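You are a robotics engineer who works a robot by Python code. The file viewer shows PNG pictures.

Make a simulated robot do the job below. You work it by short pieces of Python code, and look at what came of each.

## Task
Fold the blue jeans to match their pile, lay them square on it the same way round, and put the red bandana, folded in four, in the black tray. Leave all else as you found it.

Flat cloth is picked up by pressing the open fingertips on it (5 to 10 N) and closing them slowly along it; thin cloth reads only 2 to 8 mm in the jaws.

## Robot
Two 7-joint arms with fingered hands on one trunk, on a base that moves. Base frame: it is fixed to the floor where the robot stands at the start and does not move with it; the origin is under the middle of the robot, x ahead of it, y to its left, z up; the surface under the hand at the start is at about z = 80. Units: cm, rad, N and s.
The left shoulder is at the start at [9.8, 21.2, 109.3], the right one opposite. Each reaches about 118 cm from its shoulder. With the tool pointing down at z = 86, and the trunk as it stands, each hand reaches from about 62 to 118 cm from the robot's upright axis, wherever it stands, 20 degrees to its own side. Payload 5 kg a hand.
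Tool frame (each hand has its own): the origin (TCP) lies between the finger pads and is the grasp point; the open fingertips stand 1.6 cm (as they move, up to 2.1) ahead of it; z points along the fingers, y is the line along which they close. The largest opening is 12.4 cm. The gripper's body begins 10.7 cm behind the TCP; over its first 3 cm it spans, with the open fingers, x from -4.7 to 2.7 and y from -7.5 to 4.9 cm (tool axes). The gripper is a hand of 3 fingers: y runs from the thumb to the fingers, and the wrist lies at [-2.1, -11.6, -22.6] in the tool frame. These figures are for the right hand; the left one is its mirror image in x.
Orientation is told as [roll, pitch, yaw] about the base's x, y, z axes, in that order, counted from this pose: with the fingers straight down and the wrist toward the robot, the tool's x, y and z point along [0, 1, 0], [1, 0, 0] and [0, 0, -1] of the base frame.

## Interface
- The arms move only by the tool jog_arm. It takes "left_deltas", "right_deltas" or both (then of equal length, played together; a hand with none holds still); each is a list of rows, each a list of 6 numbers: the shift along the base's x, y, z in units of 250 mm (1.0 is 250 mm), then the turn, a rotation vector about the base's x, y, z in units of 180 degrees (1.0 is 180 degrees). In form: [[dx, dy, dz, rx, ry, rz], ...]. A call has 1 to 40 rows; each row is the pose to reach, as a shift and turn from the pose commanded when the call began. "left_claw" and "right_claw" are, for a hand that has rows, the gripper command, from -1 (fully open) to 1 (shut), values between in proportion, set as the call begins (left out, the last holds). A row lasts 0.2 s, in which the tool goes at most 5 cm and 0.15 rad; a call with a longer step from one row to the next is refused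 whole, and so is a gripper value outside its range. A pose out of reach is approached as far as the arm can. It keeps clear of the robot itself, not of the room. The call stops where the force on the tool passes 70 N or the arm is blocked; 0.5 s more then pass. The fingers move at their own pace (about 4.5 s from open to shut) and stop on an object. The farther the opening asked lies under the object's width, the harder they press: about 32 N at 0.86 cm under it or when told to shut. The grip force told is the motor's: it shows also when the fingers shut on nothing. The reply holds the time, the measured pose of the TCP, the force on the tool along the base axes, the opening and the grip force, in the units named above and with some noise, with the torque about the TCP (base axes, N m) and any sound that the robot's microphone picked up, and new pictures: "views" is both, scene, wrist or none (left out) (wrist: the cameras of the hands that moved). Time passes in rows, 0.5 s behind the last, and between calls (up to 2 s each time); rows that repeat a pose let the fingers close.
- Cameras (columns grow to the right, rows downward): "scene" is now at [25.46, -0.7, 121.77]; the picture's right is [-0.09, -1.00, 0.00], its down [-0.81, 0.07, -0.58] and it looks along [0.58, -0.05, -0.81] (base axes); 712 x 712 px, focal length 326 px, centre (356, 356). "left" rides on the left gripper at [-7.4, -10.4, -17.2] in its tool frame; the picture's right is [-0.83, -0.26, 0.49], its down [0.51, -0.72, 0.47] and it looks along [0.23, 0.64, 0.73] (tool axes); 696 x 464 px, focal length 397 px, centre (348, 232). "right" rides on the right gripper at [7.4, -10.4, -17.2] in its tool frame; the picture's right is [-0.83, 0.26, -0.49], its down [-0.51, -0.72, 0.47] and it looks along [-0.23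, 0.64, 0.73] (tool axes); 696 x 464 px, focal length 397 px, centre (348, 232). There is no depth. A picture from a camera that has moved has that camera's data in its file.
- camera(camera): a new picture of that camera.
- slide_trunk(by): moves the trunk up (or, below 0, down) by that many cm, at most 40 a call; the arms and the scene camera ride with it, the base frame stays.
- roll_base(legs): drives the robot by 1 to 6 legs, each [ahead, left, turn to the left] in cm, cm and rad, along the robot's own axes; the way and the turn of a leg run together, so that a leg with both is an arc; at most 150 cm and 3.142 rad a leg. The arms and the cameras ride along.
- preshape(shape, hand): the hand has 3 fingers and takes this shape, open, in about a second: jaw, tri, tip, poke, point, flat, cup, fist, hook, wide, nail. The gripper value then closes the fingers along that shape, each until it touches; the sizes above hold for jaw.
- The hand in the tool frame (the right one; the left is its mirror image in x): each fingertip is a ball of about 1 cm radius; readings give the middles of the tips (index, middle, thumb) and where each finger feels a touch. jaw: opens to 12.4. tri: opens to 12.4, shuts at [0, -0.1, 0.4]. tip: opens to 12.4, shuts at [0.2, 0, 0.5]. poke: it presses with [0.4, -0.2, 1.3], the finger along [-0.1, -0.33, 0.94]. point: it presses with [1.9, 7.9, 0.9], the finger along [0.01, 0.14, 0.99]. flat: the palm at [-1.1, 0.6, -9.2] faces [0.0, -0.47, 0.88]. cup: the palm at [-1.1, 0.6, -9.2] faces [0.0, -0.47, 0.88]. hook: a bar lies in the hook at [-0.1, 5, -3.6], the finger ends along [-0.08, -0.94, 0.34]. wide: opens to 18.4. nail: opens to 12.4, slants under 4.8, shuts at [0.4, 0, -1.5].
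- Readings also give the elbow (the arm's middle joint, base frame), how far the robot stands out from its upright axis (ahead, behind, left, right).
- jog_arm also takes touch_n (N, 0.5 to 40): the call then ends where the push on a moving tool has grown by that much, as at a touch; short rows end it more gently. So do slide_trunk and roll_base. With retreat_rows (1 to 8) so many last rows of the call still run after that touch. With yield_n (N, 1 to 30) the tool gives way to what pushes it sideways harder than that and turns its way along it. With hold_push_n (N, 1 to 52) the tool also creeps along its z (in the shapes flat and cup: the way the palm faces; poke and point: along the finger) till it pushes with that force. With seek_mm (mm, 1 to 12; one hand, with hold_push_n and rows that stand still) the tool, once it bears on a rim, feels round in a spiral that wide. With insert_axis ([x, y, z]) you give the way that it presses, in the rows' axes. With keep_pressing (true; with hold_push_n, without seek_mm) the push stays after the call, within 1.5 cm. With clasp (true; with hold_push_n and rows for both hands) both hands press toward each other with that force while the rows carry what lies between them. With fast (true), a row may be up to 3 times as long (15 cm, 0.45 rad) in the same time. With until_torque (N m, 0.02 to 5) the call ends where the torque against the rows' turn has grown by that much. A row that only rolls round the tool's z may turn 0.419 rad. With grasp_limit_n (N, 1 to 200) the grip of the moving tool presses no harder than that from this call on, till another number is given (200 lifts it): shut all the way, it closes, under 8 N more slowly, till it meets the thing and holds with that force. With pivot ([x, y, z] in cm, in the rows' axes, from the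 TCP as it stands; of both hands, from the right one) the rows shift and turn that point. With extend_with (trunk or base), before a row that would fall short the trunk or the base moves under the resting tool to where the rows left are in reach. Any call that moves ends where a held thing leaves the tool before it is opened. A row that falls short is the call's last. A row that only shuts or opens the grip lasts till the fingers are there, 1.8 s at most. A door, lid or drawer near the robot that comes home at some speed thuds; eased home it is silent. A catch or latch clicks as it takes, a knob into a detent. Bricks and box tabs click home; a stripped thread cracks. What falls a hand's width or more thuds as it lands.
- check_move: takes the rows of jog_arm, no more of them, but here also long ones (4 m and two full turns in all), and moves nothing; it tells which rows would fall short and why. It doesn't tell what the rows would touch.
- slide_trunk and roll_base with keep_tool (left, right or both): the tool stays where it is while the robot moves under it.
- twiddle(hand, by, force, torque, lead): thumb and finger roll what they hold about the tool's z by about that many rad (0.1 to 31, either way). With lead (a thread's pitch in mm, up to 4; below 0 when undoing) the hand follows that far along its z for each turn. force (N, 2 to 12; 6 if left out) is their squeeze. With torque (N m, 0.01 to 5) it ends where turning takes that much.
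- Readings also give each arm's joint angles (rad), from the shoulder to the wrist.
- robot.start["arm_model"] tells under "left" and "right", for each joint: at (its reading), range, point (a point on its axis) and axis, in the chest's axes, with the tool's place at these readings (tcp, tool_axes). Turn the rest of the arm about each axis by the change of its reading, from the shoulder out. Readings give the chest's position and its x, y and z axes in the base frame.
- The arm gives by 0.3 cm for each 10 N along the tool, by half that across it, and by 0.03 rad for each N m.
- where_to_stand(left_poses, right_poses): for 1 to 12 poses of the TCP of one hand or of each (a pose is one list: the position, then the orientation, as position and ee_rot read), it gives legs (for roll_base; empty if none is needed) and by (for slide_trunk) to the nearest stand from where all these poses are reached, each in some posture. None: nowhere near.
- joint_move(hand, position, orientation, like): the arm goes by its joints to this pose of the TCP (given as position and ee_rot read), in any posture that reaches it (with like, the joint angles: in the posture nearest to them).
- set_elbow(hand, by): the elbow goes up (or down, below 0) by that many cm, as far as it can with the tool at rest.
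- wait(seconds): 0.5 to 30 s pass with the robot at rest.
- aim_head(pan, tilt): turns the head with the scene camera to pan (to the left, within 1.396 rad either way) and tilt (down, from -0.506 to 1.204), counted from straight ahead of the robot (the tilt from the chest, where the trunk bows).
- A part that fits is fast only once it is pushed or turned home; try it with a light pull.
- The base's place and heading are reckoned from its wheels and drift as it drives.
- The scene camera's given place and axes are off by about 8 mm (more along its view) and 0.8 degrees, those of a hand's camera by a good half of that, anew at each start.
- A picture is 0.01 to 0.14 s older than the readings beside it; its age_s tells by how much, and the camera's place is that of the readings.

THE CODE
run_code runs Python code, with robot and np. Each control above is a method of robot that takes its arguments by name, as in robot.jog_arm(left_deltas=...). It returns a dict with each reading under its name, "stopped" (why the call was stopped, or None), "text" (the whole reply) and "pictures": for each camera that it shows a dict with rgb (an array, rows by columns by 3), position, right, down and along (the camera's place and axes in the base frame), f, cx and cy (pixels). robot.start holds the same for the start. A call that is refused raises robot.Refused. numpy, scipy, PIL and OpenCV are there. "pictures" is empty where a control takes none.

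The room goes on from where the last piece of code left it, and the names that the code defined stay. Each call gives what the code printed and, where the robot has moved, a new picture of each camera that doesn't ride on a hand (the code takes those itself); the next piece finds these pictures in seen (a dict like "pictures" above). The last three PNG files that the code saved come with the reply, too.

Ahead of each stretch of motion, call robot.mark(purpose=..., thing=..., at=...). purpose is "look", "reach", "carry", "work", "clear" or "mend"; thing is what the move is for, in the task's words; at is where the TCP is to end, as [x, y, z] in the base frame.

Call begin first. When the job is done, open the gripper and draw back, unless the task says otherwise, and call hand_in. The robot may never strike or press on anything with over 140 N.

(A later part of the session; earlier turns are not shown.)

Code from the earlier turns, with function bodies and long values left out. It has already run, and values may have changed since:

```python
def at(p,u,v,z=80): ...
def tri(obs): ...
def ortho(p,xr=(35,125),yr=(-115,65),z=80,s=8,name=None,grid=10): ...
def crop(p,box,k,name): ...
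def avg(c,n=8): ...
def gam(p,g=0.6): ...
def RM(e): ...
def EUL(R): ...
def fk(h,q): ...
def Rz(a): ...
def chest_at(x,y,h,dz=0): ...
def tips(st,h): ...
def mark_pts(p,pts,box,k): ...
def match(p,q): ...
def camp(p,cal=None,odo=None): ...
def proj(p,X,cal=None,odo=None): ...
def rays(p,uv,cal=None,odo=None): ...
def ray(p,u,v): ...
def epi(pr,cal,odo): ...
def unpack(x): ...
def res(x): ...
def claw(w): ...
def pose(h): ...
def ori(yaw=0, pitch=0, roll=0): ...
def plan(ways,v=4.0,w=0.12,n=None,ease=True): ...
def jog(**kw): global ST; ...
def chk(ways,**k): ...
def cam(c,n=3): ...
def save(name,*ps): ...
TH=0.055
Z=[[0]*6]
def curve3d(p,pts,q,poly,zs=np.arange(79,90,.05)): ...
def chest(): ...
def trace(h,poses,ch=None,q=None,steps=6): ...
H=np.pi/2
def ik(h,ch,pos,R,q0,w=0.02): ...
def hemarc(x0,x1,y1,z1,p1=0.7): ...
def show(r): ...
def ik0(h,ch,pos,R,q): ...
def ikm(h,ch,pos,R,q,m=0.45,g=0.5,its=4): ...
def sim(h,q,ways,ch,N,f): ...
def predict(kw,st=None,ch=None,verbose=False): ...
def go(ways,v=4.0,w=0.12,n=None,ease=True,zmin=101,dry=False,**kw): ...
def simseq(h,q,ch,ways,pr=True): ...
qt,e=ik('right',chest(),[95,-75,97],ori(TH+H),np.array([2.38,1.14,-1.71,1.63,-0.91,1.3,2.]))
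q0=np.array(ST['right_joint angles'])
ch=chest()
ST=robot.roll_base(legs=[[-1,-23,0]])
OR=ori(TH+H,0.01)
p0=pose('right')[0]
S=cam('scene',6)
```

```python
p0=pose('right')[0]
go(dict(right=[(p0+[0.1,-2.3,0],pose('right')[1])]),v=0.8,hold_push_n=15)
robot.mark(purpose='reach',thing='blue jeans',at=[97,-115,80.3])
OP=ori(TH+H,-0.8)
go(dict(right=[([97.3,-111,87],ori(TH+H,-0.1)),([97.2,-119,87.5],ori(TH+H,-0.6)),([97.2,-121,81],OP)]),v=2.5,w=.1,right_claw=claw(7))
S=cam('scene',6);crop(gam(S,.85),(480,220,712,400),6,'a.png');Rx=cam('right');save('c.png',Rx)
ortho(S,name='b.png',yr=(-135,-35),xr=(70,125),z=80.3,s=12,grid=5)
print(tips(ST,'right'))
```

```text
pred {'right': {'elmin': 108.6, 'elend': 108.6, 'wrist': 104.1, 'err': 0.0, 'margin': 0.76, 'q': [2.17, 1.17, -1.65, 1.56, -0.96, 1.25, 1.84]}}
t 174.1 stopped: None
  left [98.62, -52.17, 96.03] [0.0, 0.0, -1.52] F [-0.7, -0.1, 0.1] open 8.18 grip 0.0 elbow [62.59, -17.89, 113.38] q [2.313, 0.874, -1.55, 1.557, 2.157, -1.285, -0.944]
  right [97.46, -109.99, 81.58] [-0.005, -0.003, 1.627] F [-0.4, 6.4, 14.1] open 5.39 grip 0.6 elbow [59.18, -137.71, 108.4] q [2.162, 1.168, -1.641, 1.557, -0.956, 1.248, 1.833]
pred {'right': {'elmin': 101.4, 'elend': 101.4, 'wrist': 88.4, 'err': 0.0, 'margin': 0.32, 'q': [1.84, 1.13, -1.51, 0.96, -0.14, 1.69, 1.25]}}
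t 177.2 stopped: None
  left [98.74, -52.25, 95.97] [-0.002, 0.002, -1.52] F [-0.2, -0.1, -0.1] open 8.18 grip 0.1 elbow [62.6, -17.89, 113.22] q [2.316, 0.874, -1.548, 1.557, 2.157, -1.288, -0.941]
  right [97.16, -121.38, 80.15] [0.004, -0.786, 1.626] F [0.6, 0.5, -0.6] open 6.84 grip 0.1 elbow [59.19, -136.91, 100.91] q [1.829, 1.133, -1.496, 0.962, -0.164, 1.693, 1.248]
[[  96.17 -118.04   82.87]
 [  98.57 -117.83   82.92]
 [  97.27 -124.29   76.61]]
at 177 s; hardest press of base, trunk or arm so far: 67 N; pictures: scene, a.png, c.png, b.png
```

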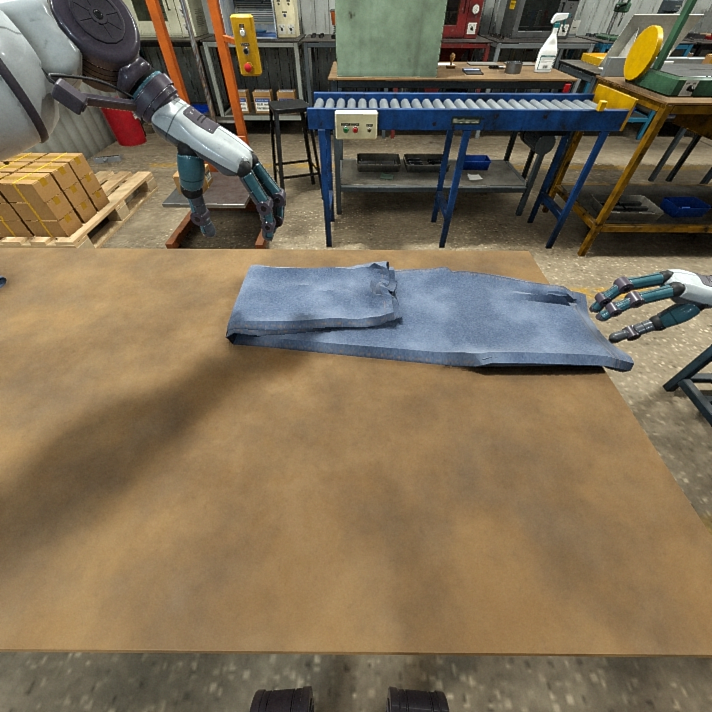

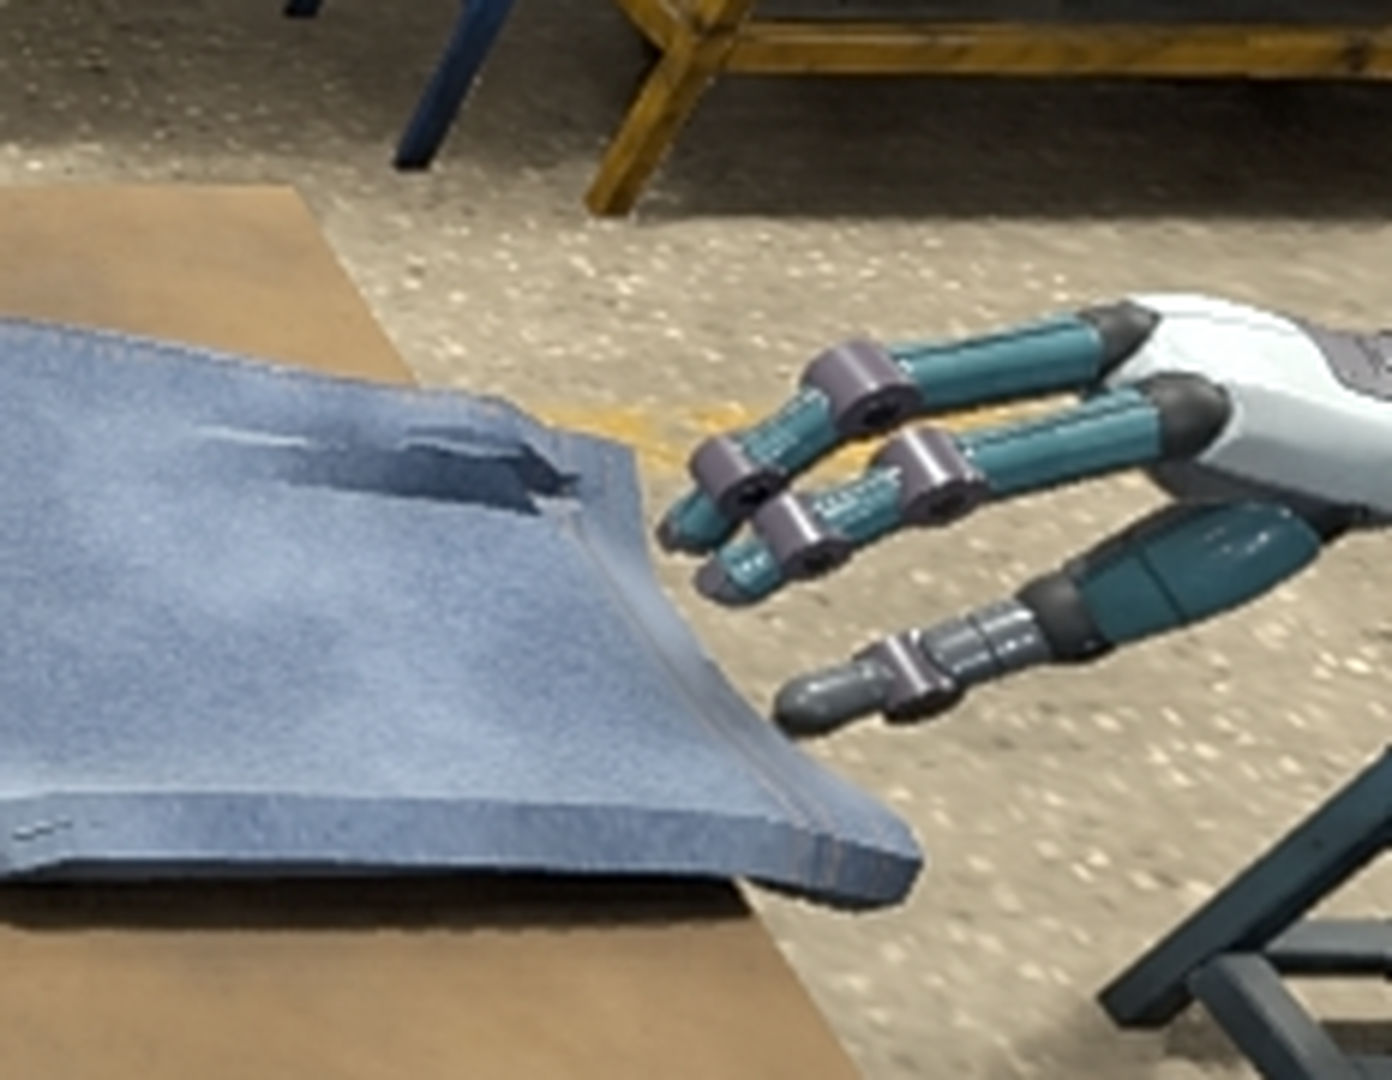

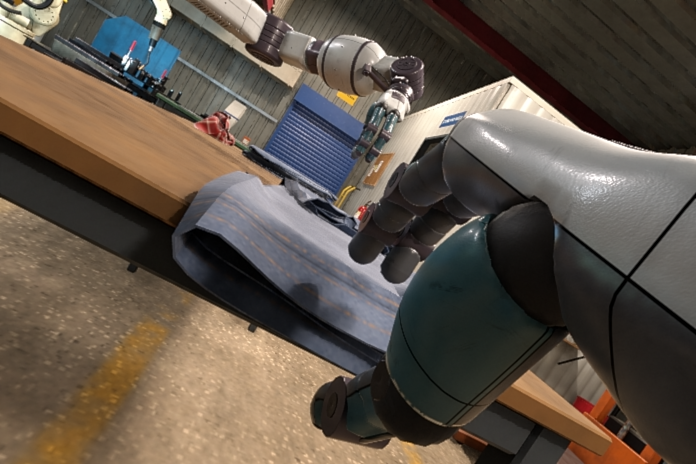

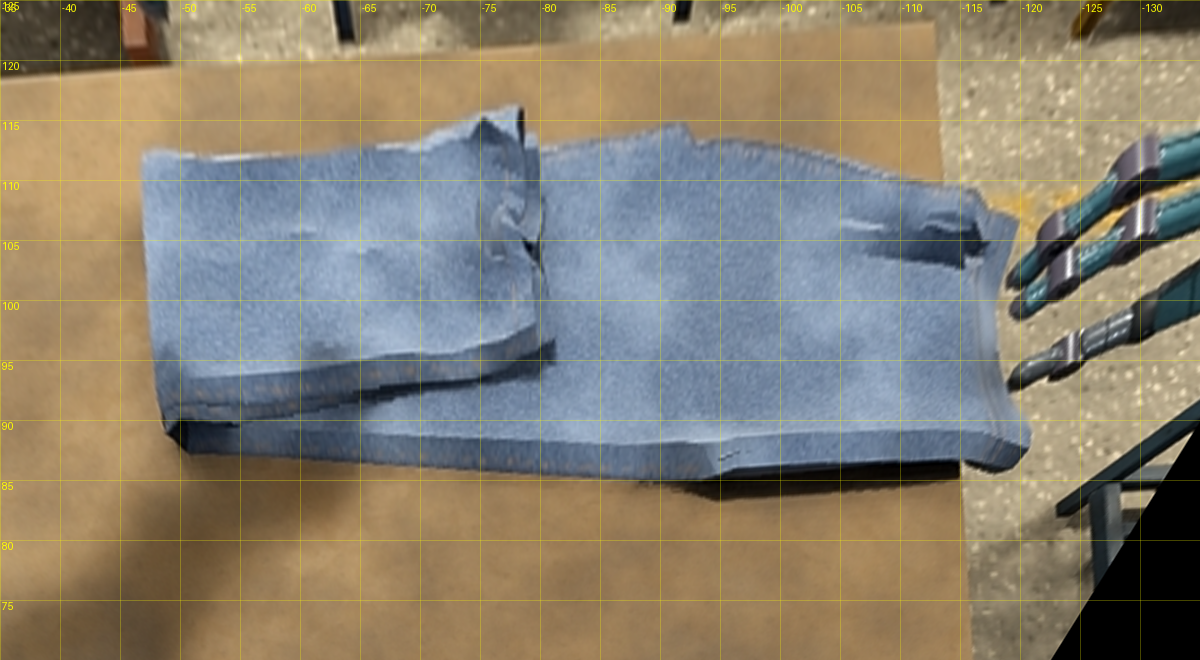

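```python
crop(gam(Rx,.6),(140,140,460,450),4.4,'a.png')
def onx(p,u,v,x):
    o,d=ray(p,u,v);return o+d*(x-o[0])/d[0]
def ony(p,u,v,y):
    o,d=ray(p,u,v);return o+d*(y-o[1])/d[1]
print(Rx['position'])
print('table top edge',[at(Rx,u,v,79.7) for u,v in[(0,113),(100,163),(185,203)]])
for y in(-117,-118,-119,-120): print(y,[ony(Rx,u,v,y) for u,v in[(240,315),(300,348),(355,374),(340,327)]])
```

```text
[  90.93 -141.25   84.97]
table top edge [array([  76.78, -119.56,   79.7 ]), array([  81.23, -118.36,   79.7 ]), array([  85.6 , -116.52,   79.7 ])]
-117 [array([  91.8 , -117.  ,   75.41]), array([  96.13, -117.  ,   75.34]), array([ 100.17, -117.  ,   75.52]), array([  97.63, -117.  ,   77.78])]
-118 [array([  91.76, -118.  ,   75.8 ]), array([  95.9 , -118.  ,   75.73]), array([  99.78, -118.  ,   75.91]), array([  97.34, -118.  ,   78.07])]
-119 [array([  91.71, -119.  ,   76.19]), array([  95.68, -119.  ,   76.13]), array([  99.38, -119.  ,   76.3 ]), array([  97.05, -119.  ,   78.37])]
-120 [array([  91.66, -120.  ,   76.59]), array([  95.45, -120.  ,   76.52]), array([  98.99, -120.  ,   76.69]), array([  96.77, -120.  ,   78.66])]
at 177 s; hardest press of base, trunk or arm so far: 67 N; pictures: a.png
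```

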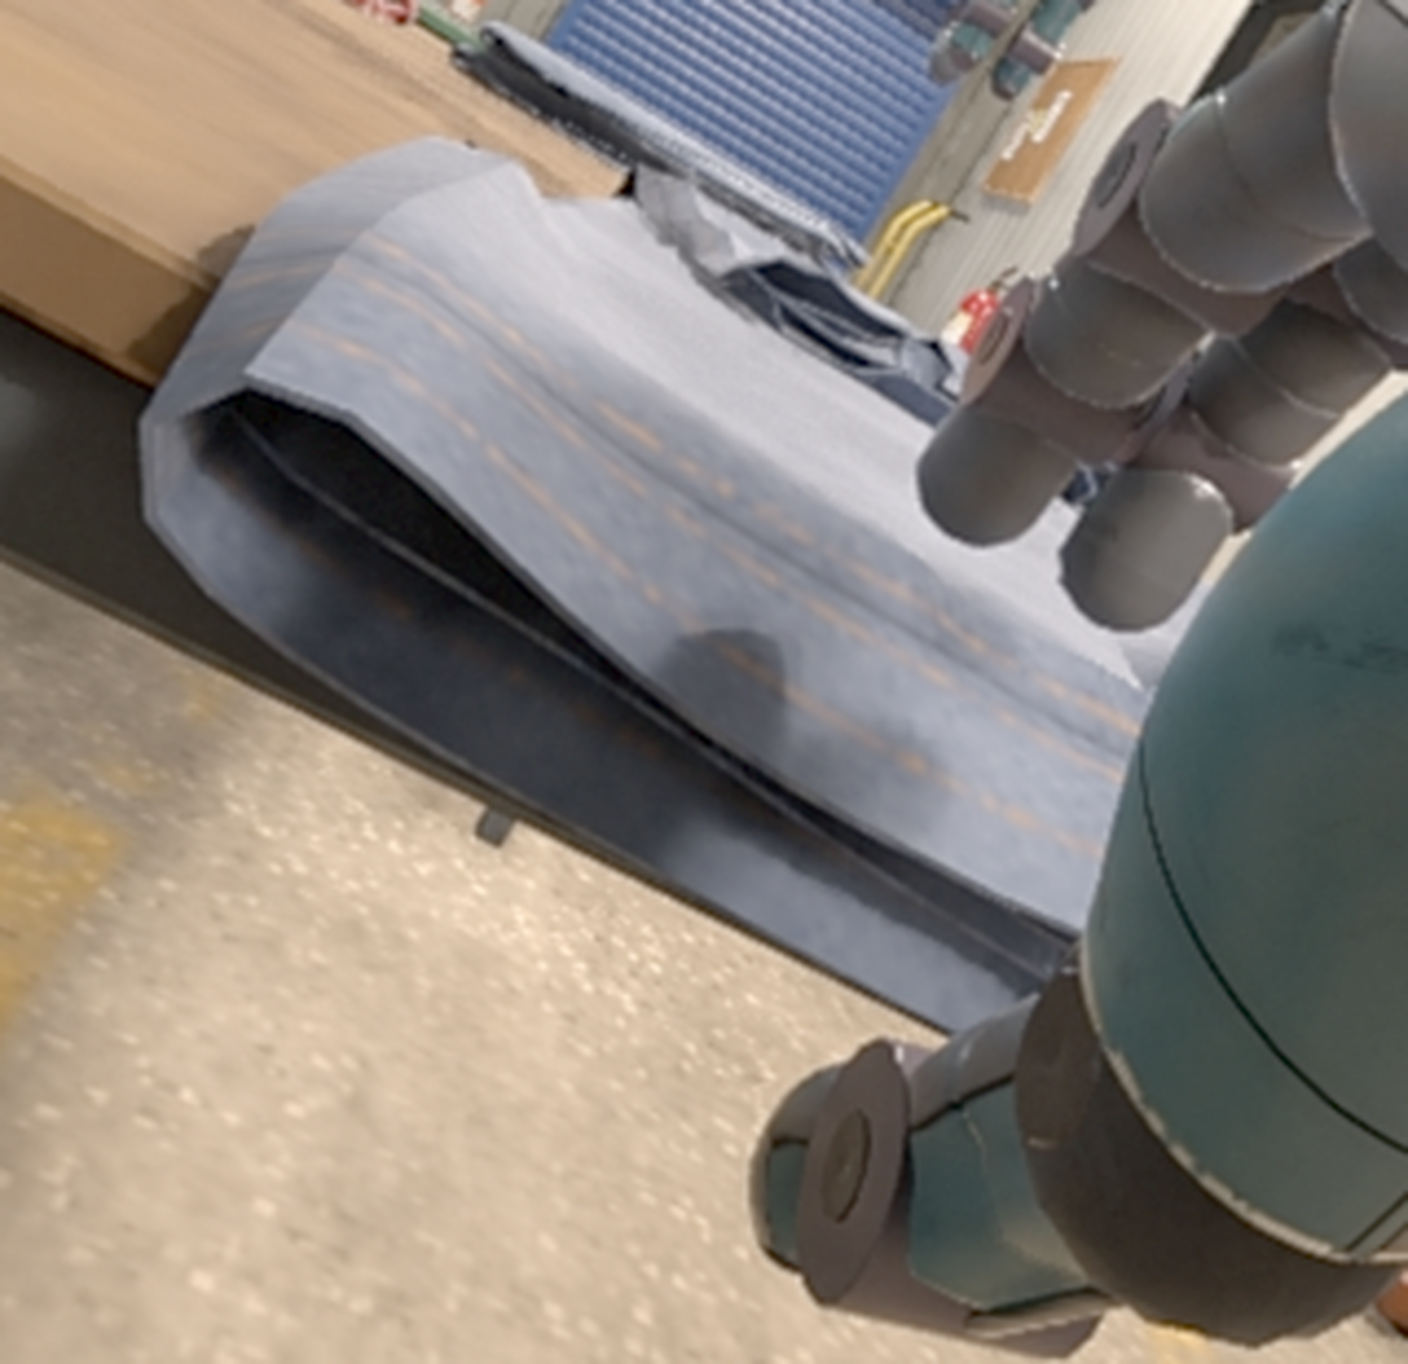

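```python
OP=ori(TH+H,-0.85)
go(dict(right=[([97.2,-119,79.3],OP)]),n=7,right_claw=claw(10.5),zmin=92)
print(tips(ST,'right'))
go(dict(right=[([97.1,-116,78.9],OP),([97,-113.3,79.2],OP),([97,-112.9,81.5],OP),([97,-112.9,86.1],OP)]),v=1.3,zmin=92,touch_n=8)
print(tips(ST,'right'))
S=cam('scene',6);crop(gam(S,.85),(480,220,712,400),6,'a.png');Rx=cam('right');crop(gam(Rx,.7),(100,200,500,464),3.5,'c.png')
```

```text
pred {'right': {'elmin': 99.9, 'elend': 99.9, 'wrist': 85.5, 'err': 0.0, 'margin': 0.32, 'q': [1.79, 1.12, -1.49, 0.99, -0.1, 1.67, 1.23]}}
t 179.0 stopped: None
  left [98.75, -52.25, 95.95] [-0.002, 0.002, -1.52] F [-0.3, -0.1, -0.2] open 8.18 grip 0.1 elbow [62.6, -17.89, 113.22] q [2.316, 0.874, -1.548, 1.557, 2.157, -1.288, -0.941]
  right [97.15, -119.01, 79.28] [0.005, -0.85, 1.623] F [0.3, 0.0, -0.5] open 10.76 grip 0.1 elbow [59.29, -136.6, 99.8] q [1.785, 1.119, -1.48, 0.986, -0.11, 1.674, 1.232]
[[  95.98 -114.51   83.62]
 [  98.34 -114.43   83.57]
 [  97.44 -122.85   74.24]]
pred {'right': {'elmin': 99.8, 'elend': 102.5, 'wrist': 85.1, 'err': 0.0, 'margin': 0.35, 'q': [1.86, 1.19, -1.46, 1.23, -0.11, 1.5, 1.34]}}
t 184.5 stopped: None
  left [98.72, -52.25, 95.97] [-0.002, 0.002, -1.52] F [-0.3, 0.0, 0.1] open 8.18 grip 0.1 elbow [62.62, -17.88, 113.3] q [2.314, 0.874, -1.55, 1.557, 2.157, -1.286, -0.942]
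  right [97.06, -112.89, 86.15] [0.005, -0.848, 1.623] F [0.3, -0.2, -1.0] open 10.58 grip 0.2 elbow [57.49, -138.19, 102.5] q [1.852, 1.183, -1.445, 1.223, -0.119, 1.508, 1.351]
[[  95.89 -108.38   90.48]
 [  98.25 -108.3    90.43]
 [  97.26 -116.79   81.21]]
at 185 s; hardest press of base, trunk or arm so far: 67 N; pictures: scene, a.png, c.png
```

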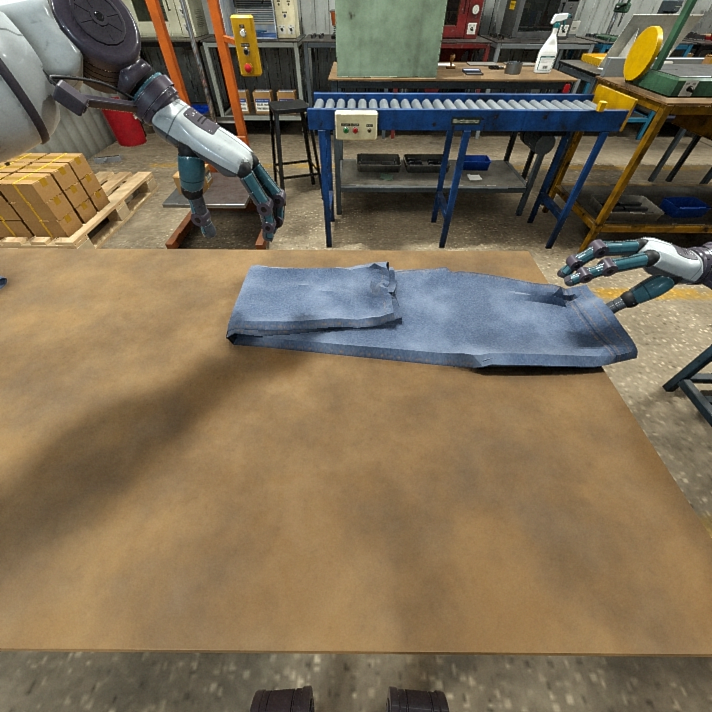

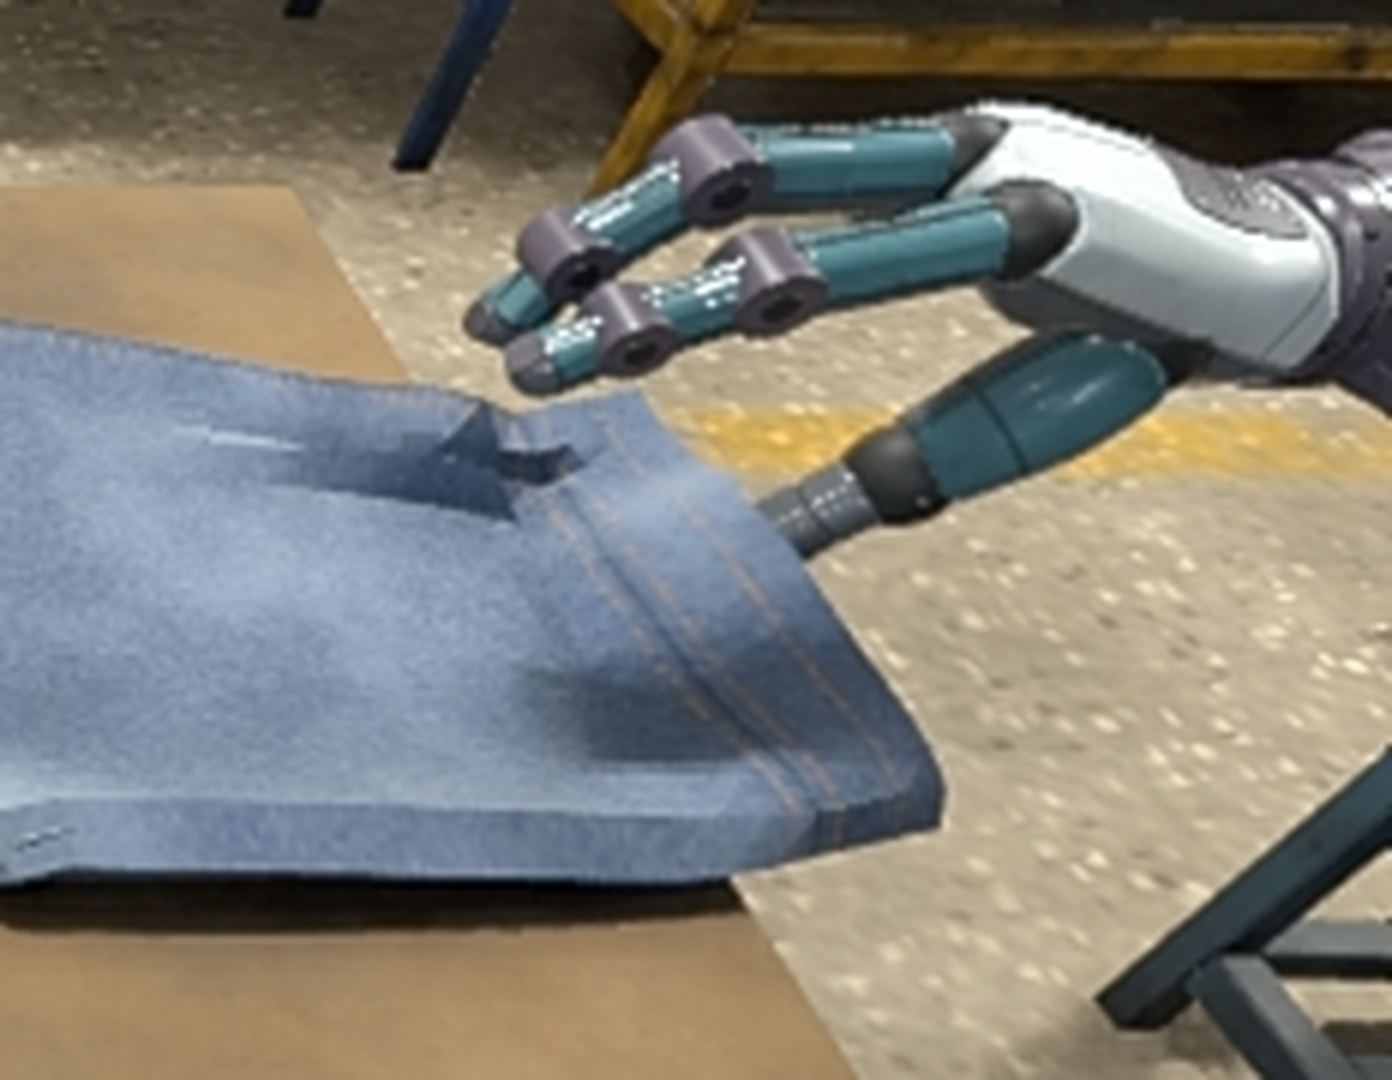

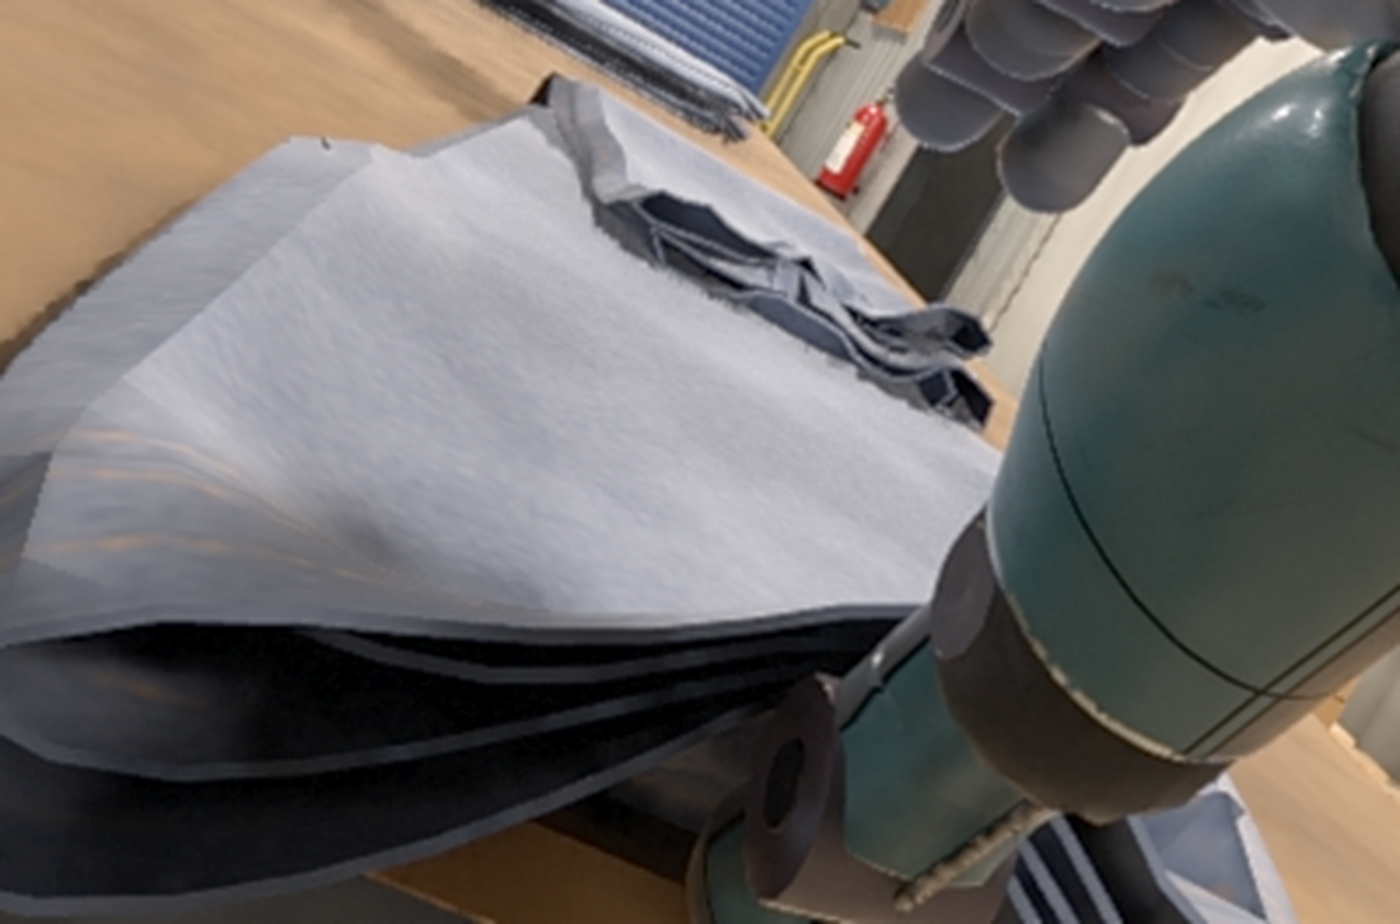

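```python
robot.mark(purpose='reach',thing='blue jeans',at=[97,-115.6,83])
OLp=ori(TH-H,-0.07)
go(dict(right=[([97,-115.6,83.0],OP)],left=[([99.5,-51.4,86.5],OLp)]),n=18,ease=False,right_claw=1,left_claw=claw(7),grasp_limit_n=25,zmin=92)
print(ST['right_fingertips'])
S=cam('scene',6);crop(gam(S,.85),(180,180,712,400),2.7,'a.png');save('c.png',cam('left'),cam('right'))
```

```text
pred {'left': {'elmin': 108.5, 'elend': 108.5, 'wrist': 108.2, 'err': 0.0, 'margin': 0.66, 'q': [2.17, 0.9, -1.56, 1.54, 2.17, -1.17, -1.07]}, 'right': {'elmin': 101.4, 'elend': 101.4, 'wrist': 89.2, 'err': 0.0, 'margin': 0.43, 'q': [1.81, 1.16, -1.45, 1.13, -0.12, 1.57, 1.29]}}
t 189.2 stopped: None
  left [99.49, -51.44, 86.5] [-0.004, -0.07, -1.52] F [-0.6, -0.4, -0.2] open 7.08 grip 0.1 elbow [62.02, -17.2, 108.19] q [2.162, 0.897, -1.543, 1.538, 2.164, -1.18, -1.068]
  right [96.98, -115.59, 82.96] [-0.009, -0.85, 1.634] F [0.7, 0.3, -0.5] open 0.0 grip 24.8 elbow [58.01, -137.71, 101.6] q [1.829, 1.164, -1.477, 1.134, -0.106, 1.574, 1.281]
[[0.77, 0.62, 0.5], [-1.46, 0.4, 0.63], [-0.14, -1.69, 0.51]]
at 190 s; hardest press of base, trunk or arm so far: 67 N; pictures: scene, a.png, c.png
```

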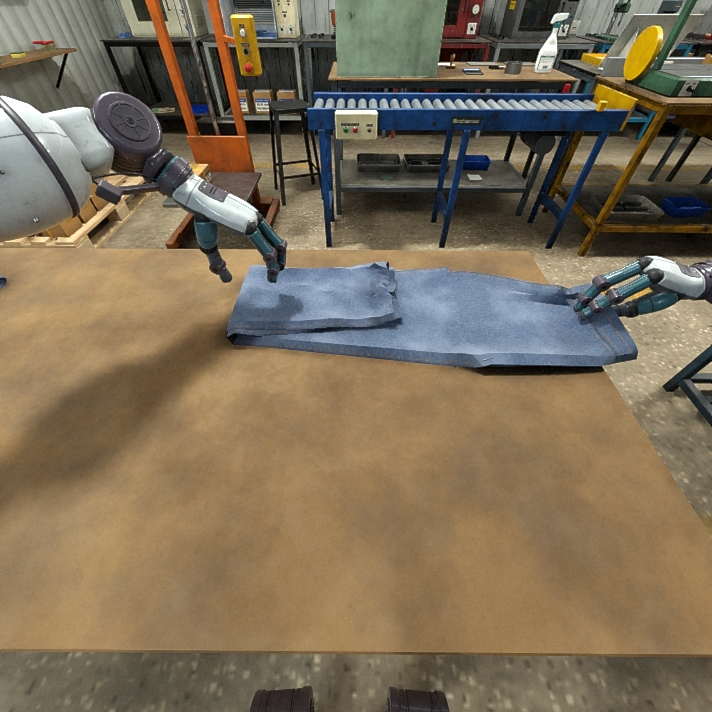

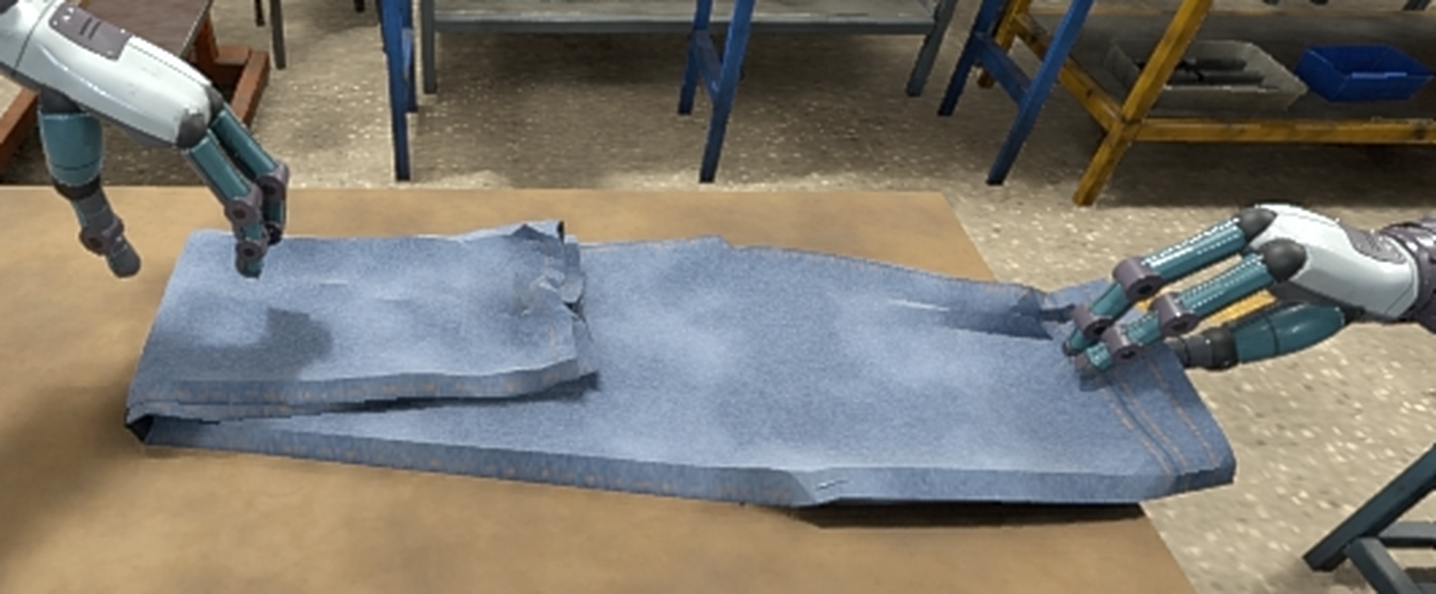

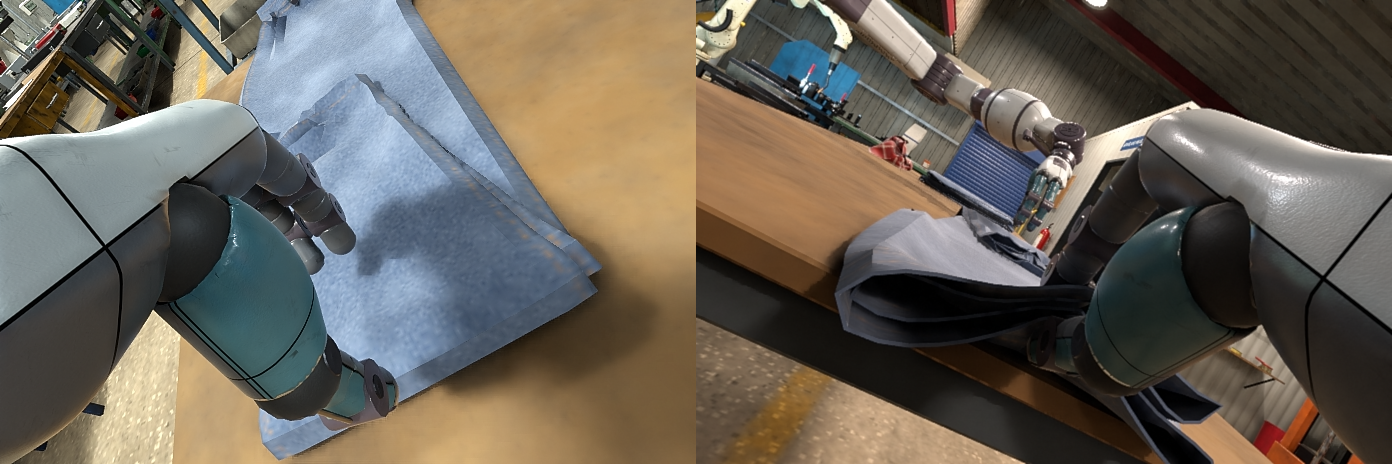

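```python
Lx=cam('left')
print(*tri([(Lx,597,291),(S,226,332.5)]),[at(Lx,u,v,81) for u,v in[(500,343),(420,385),(290,455)]])
robot.mark(purpose='reach',thing='blue jeans',at=[99.5,-51.2,82])
go(dict(right=[([96.9,-111.5,87.5],ori(TH+H,-.75))],left=[([99.5,-51.2,82.5],OLp)]),v=1.6,zmin=97)
r=jog(left_deltas=Z*6,hold_push_n=9)
S=cam('scene',6);crop(gam(S,.85),(180,220,420,380),6,'a.png');save('c.png',cam('left'),cam('right'))
```

```text
[ 88.12 -49.28  81.97] [array([-8.2, -2.7]), array([-1.8,  1.2])] [array([ 93.37, -48.89,  81.  ]), array([ 98.53, -48.48,  81.  ]), array([108.17, -47.63,  81.  ])]
pred {'left': {'elmin': 106.6, 'elend': 106.6, 'wrist': 104.2, 'err': 0.0, 'margin': 0.7, 'q': [2.12, 0.9, -1.56, 1.53, 2.15, -1.13, -1.1]}, 'right': {'elmin': 101.8, 'elend': 104.1, 'wrist': 89.7, 'err': 0.0, 'margin': 0.45, 'q': [1.93, 1.21, -1.48, 1.31, -0.2, 1.43, 1.41]}}
t 191.1 stopped: None
  left [99.51, -51.14, 82.49] [0.005, -0.068, -1.511] F [-0.4, 0.0, 0.5] open 7.08 grip 0.0 elbow [61.79, -17.11, 106.7] q [2.114, 0.901, -1.557, 1.538, 2.143, -1.129, -1.101]
  right [96.88, -111.53, 87.58] [-0.001, -0.754, 1.625] F [0.4, -0.1, -1.0] open 0.0 grip 24.9 elbow [56.8, -138.8, 104.01] q [1.913, 1.21, -1.461, 1.309, -0.206, 1.433, 1.414]
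t 192.9 stopped: None
  left [99.53, -51.28, 81.79] [0.007, -0.079, -1.51] F [-0.7, 1.7, 7.8] open 6.99 grip 0.1 elbow [61.69, -17.1, 106.1] q [2.096, 0.901, -1.548, 1.534, 2.145, -1.117, -1.112]
  right [96.83, -111.54, 87.58] [-0.003, -0.756, 1.625] F [0.6, 0.0, -1.1] open 0.0 grip 24.9 elbow [56.8, -138.8, 104.01] q [1.913, 1.21, -1.461, 1.307, -0.204, 1.435, 1.412]
at 193 s; hardest press of base, trunk or arm so far: 67 N; pictures: scene, a.png, c.png
```

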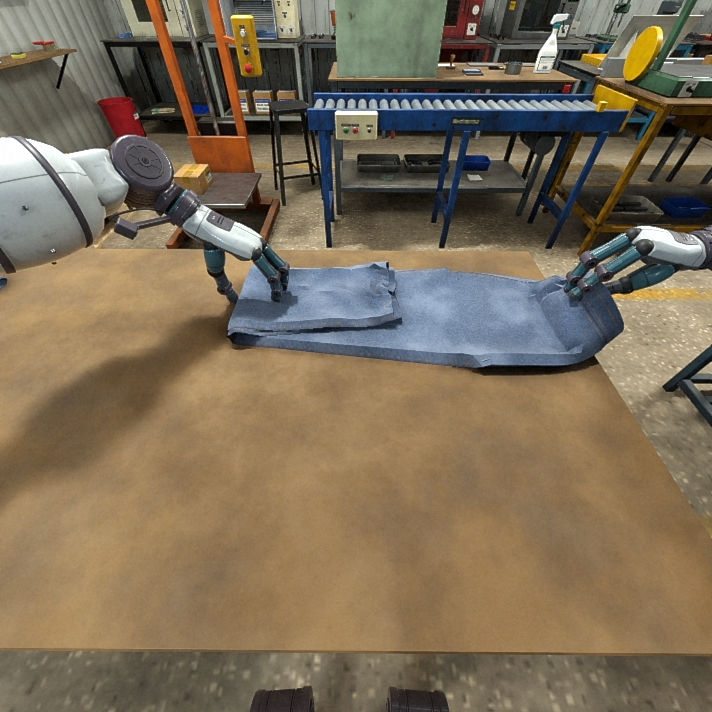

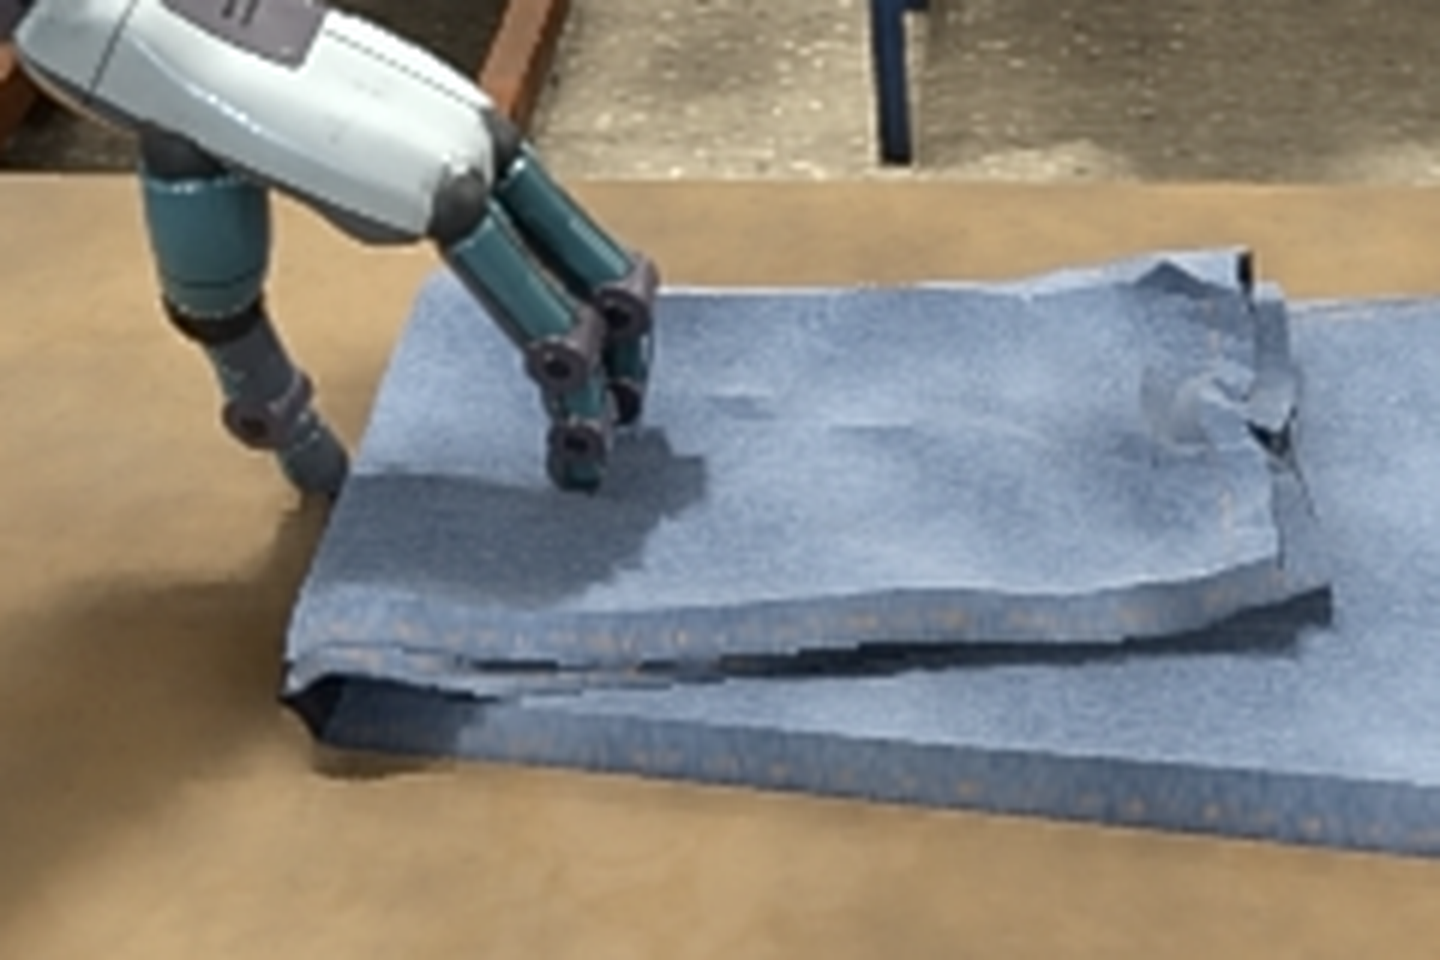

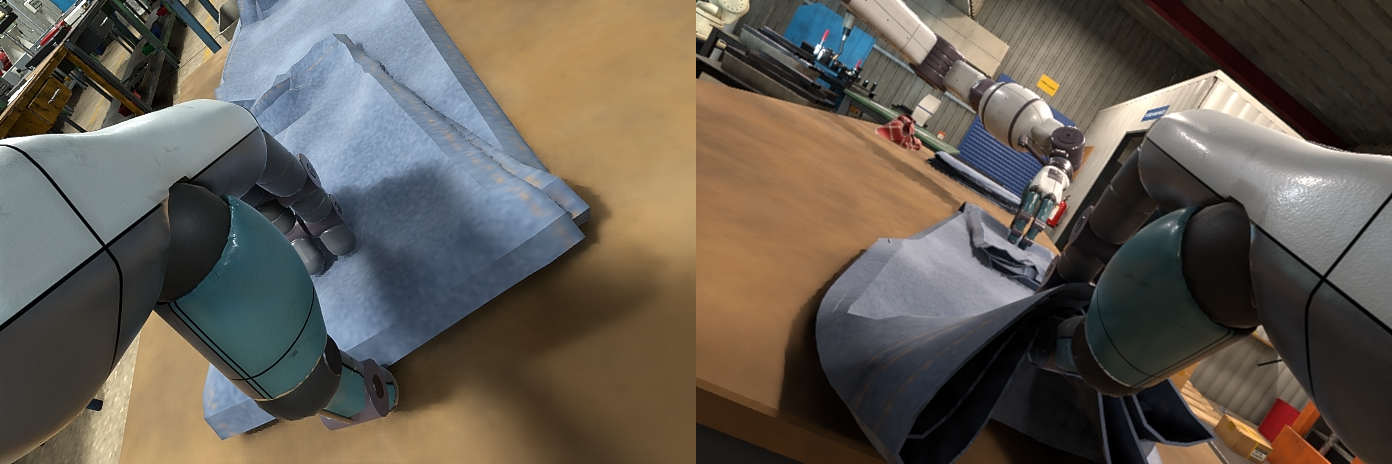

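```python
robot.mark(purpose='work',thing='blue jeans',at=[99.5,-51.3,81.8])
r=jog(left_deltas=Z*10,hold_push_n=9,left_claw=1,grasp_limit_n=25)
print(ST['left_fingertips'])
S=cam('scene',6);crop(gam(S,.85),(180,220,420,380),6,'a.png');save('c.png',cam('left'),cam('right'))
```

```text
t 200.0 stopped: None
  left [99.52, -51.54, 81.83] [0.009, -0.084, -1.511] F [0.1, -3.9, 10.2] open 2.41 grip 24.9 elbow [61.68, -17.1, 105.99] q [2.091, 0.901, -1.543, 1.536, 2.145, -1.115, -1.112]
  right [96.81, -111.59, 87.6] [-0.003, -0.756, 1.625] F [0.6, 0.0, -1.1] open 0.0 grip 24.9 elbow [56.8, -138.8, 104.01] q [1.913, 1.21, -1.461, 1.307, -0.204, 1.435, 1.412]
[[-0.75, 3.71, 0.55], [1.59, 3.69, 0.45], [-0.11, 0.97, -0.21]]
at 200 s; hardest press of base, trunk or arm so far: 67 N; pictures: scene, a.png, c.png
```

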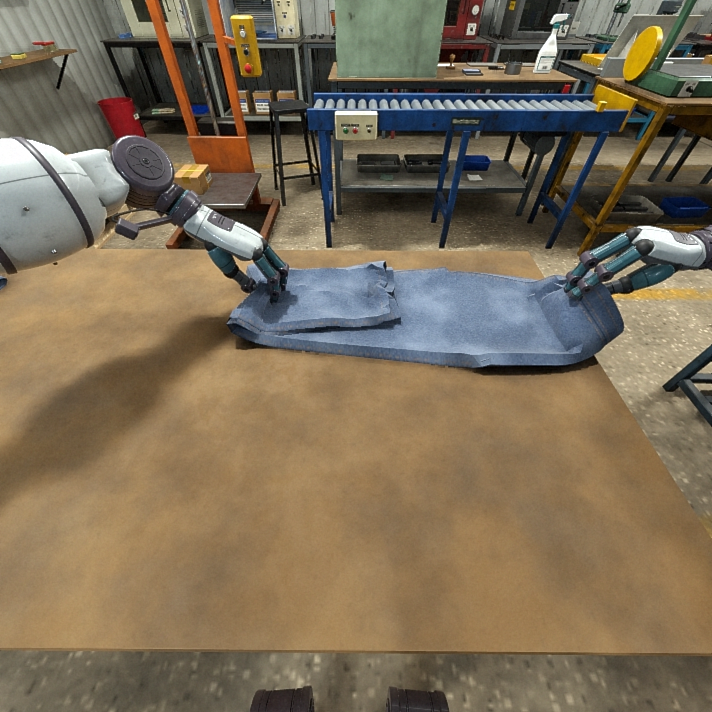

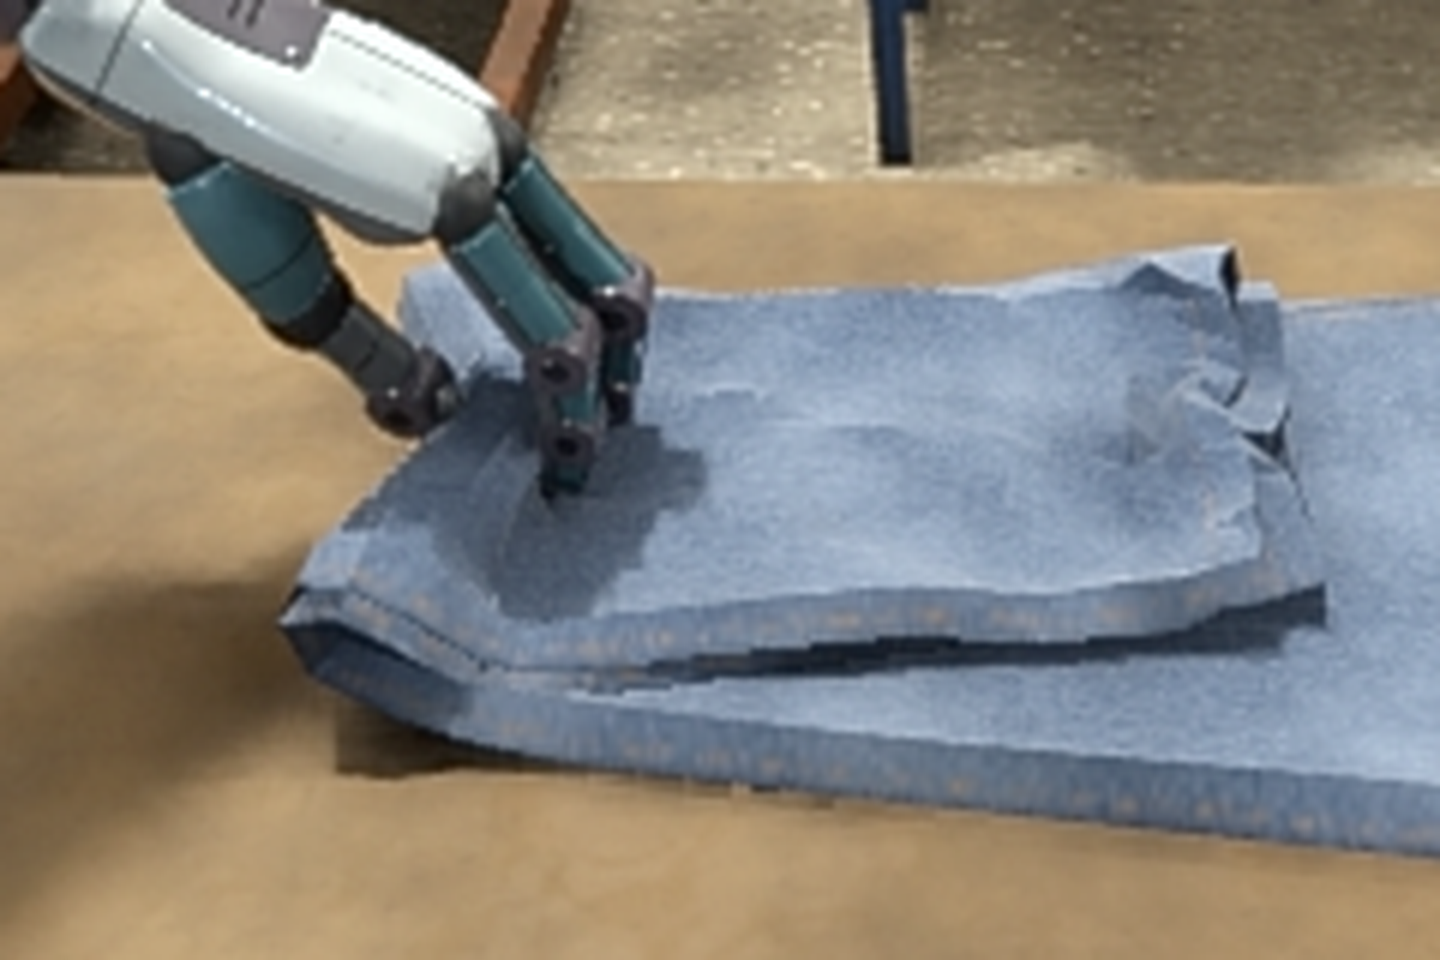

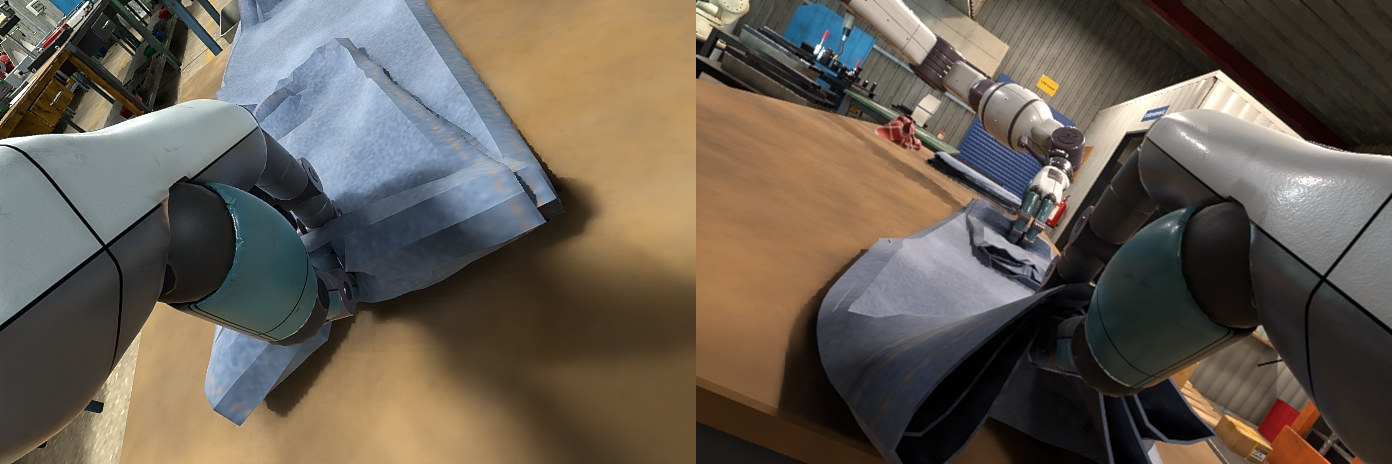

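```python
robot.mark(purpose='carry',thing='blue jeans',at=[99.2,-57,111])
go(dict(left=[([99.4,-52.5,89],ori(TH-H,-.1)),([99.4,-54,96],ori(TH-H,-.1))],right=[([96.9,-109.8,93],ori(TH+H,-.7)),([97,-107,99],ori(TH+H,-.6))]),v=2)
S=cam('scene',6);crop(gam(S,.85),(160,120,660,400),2.9,'a.png');save('c.png',cam('left'),cam('right'))
```

```text
pred {'left': {'elmin': 106.3, 'elend': 111.6, 'wrist': 103.9, 'err': 0.0, 'margin': 0.66, 'q': [2.25, 0.87, -1.49, 1.54, 2.21, -1.24, -0.97]}, 'right': {'elmin': 104.2, 'elend': 108.4, 'wrist': 96.6, 'err': 0.0, 'margin': 0.58, 'q': [2.13, 1.21, -1.44, 1.45, -0.38, 1.36, 1.71]}}
t 202.3 stopped: None
  left [99.44, -53.75, 95.37] [-0.007, -0.085, -1.514] F [-0.6, -2.0, -3.5] open 2.26 grip 25.3 elbow [62.9, -18.0, 111.42] q [2.255, 0.871, -1.496, 1.541, 2.196, -1.25, -0.965]
  right [97.11, -106.87, 98.91] [0.007, -0.599, 1.625] F [0.5, 1.5, -2.9] open 0.0 grip 24.8 elbow [57.41, -138.8, 108.49] q [2.14, 1.211, -1.454, 1.452, -0.375, 1.36, 1.714]
at 203 s; hardest press of base, trunk or arm so far: 67 N; pictures: scene, a.png, c.png
```

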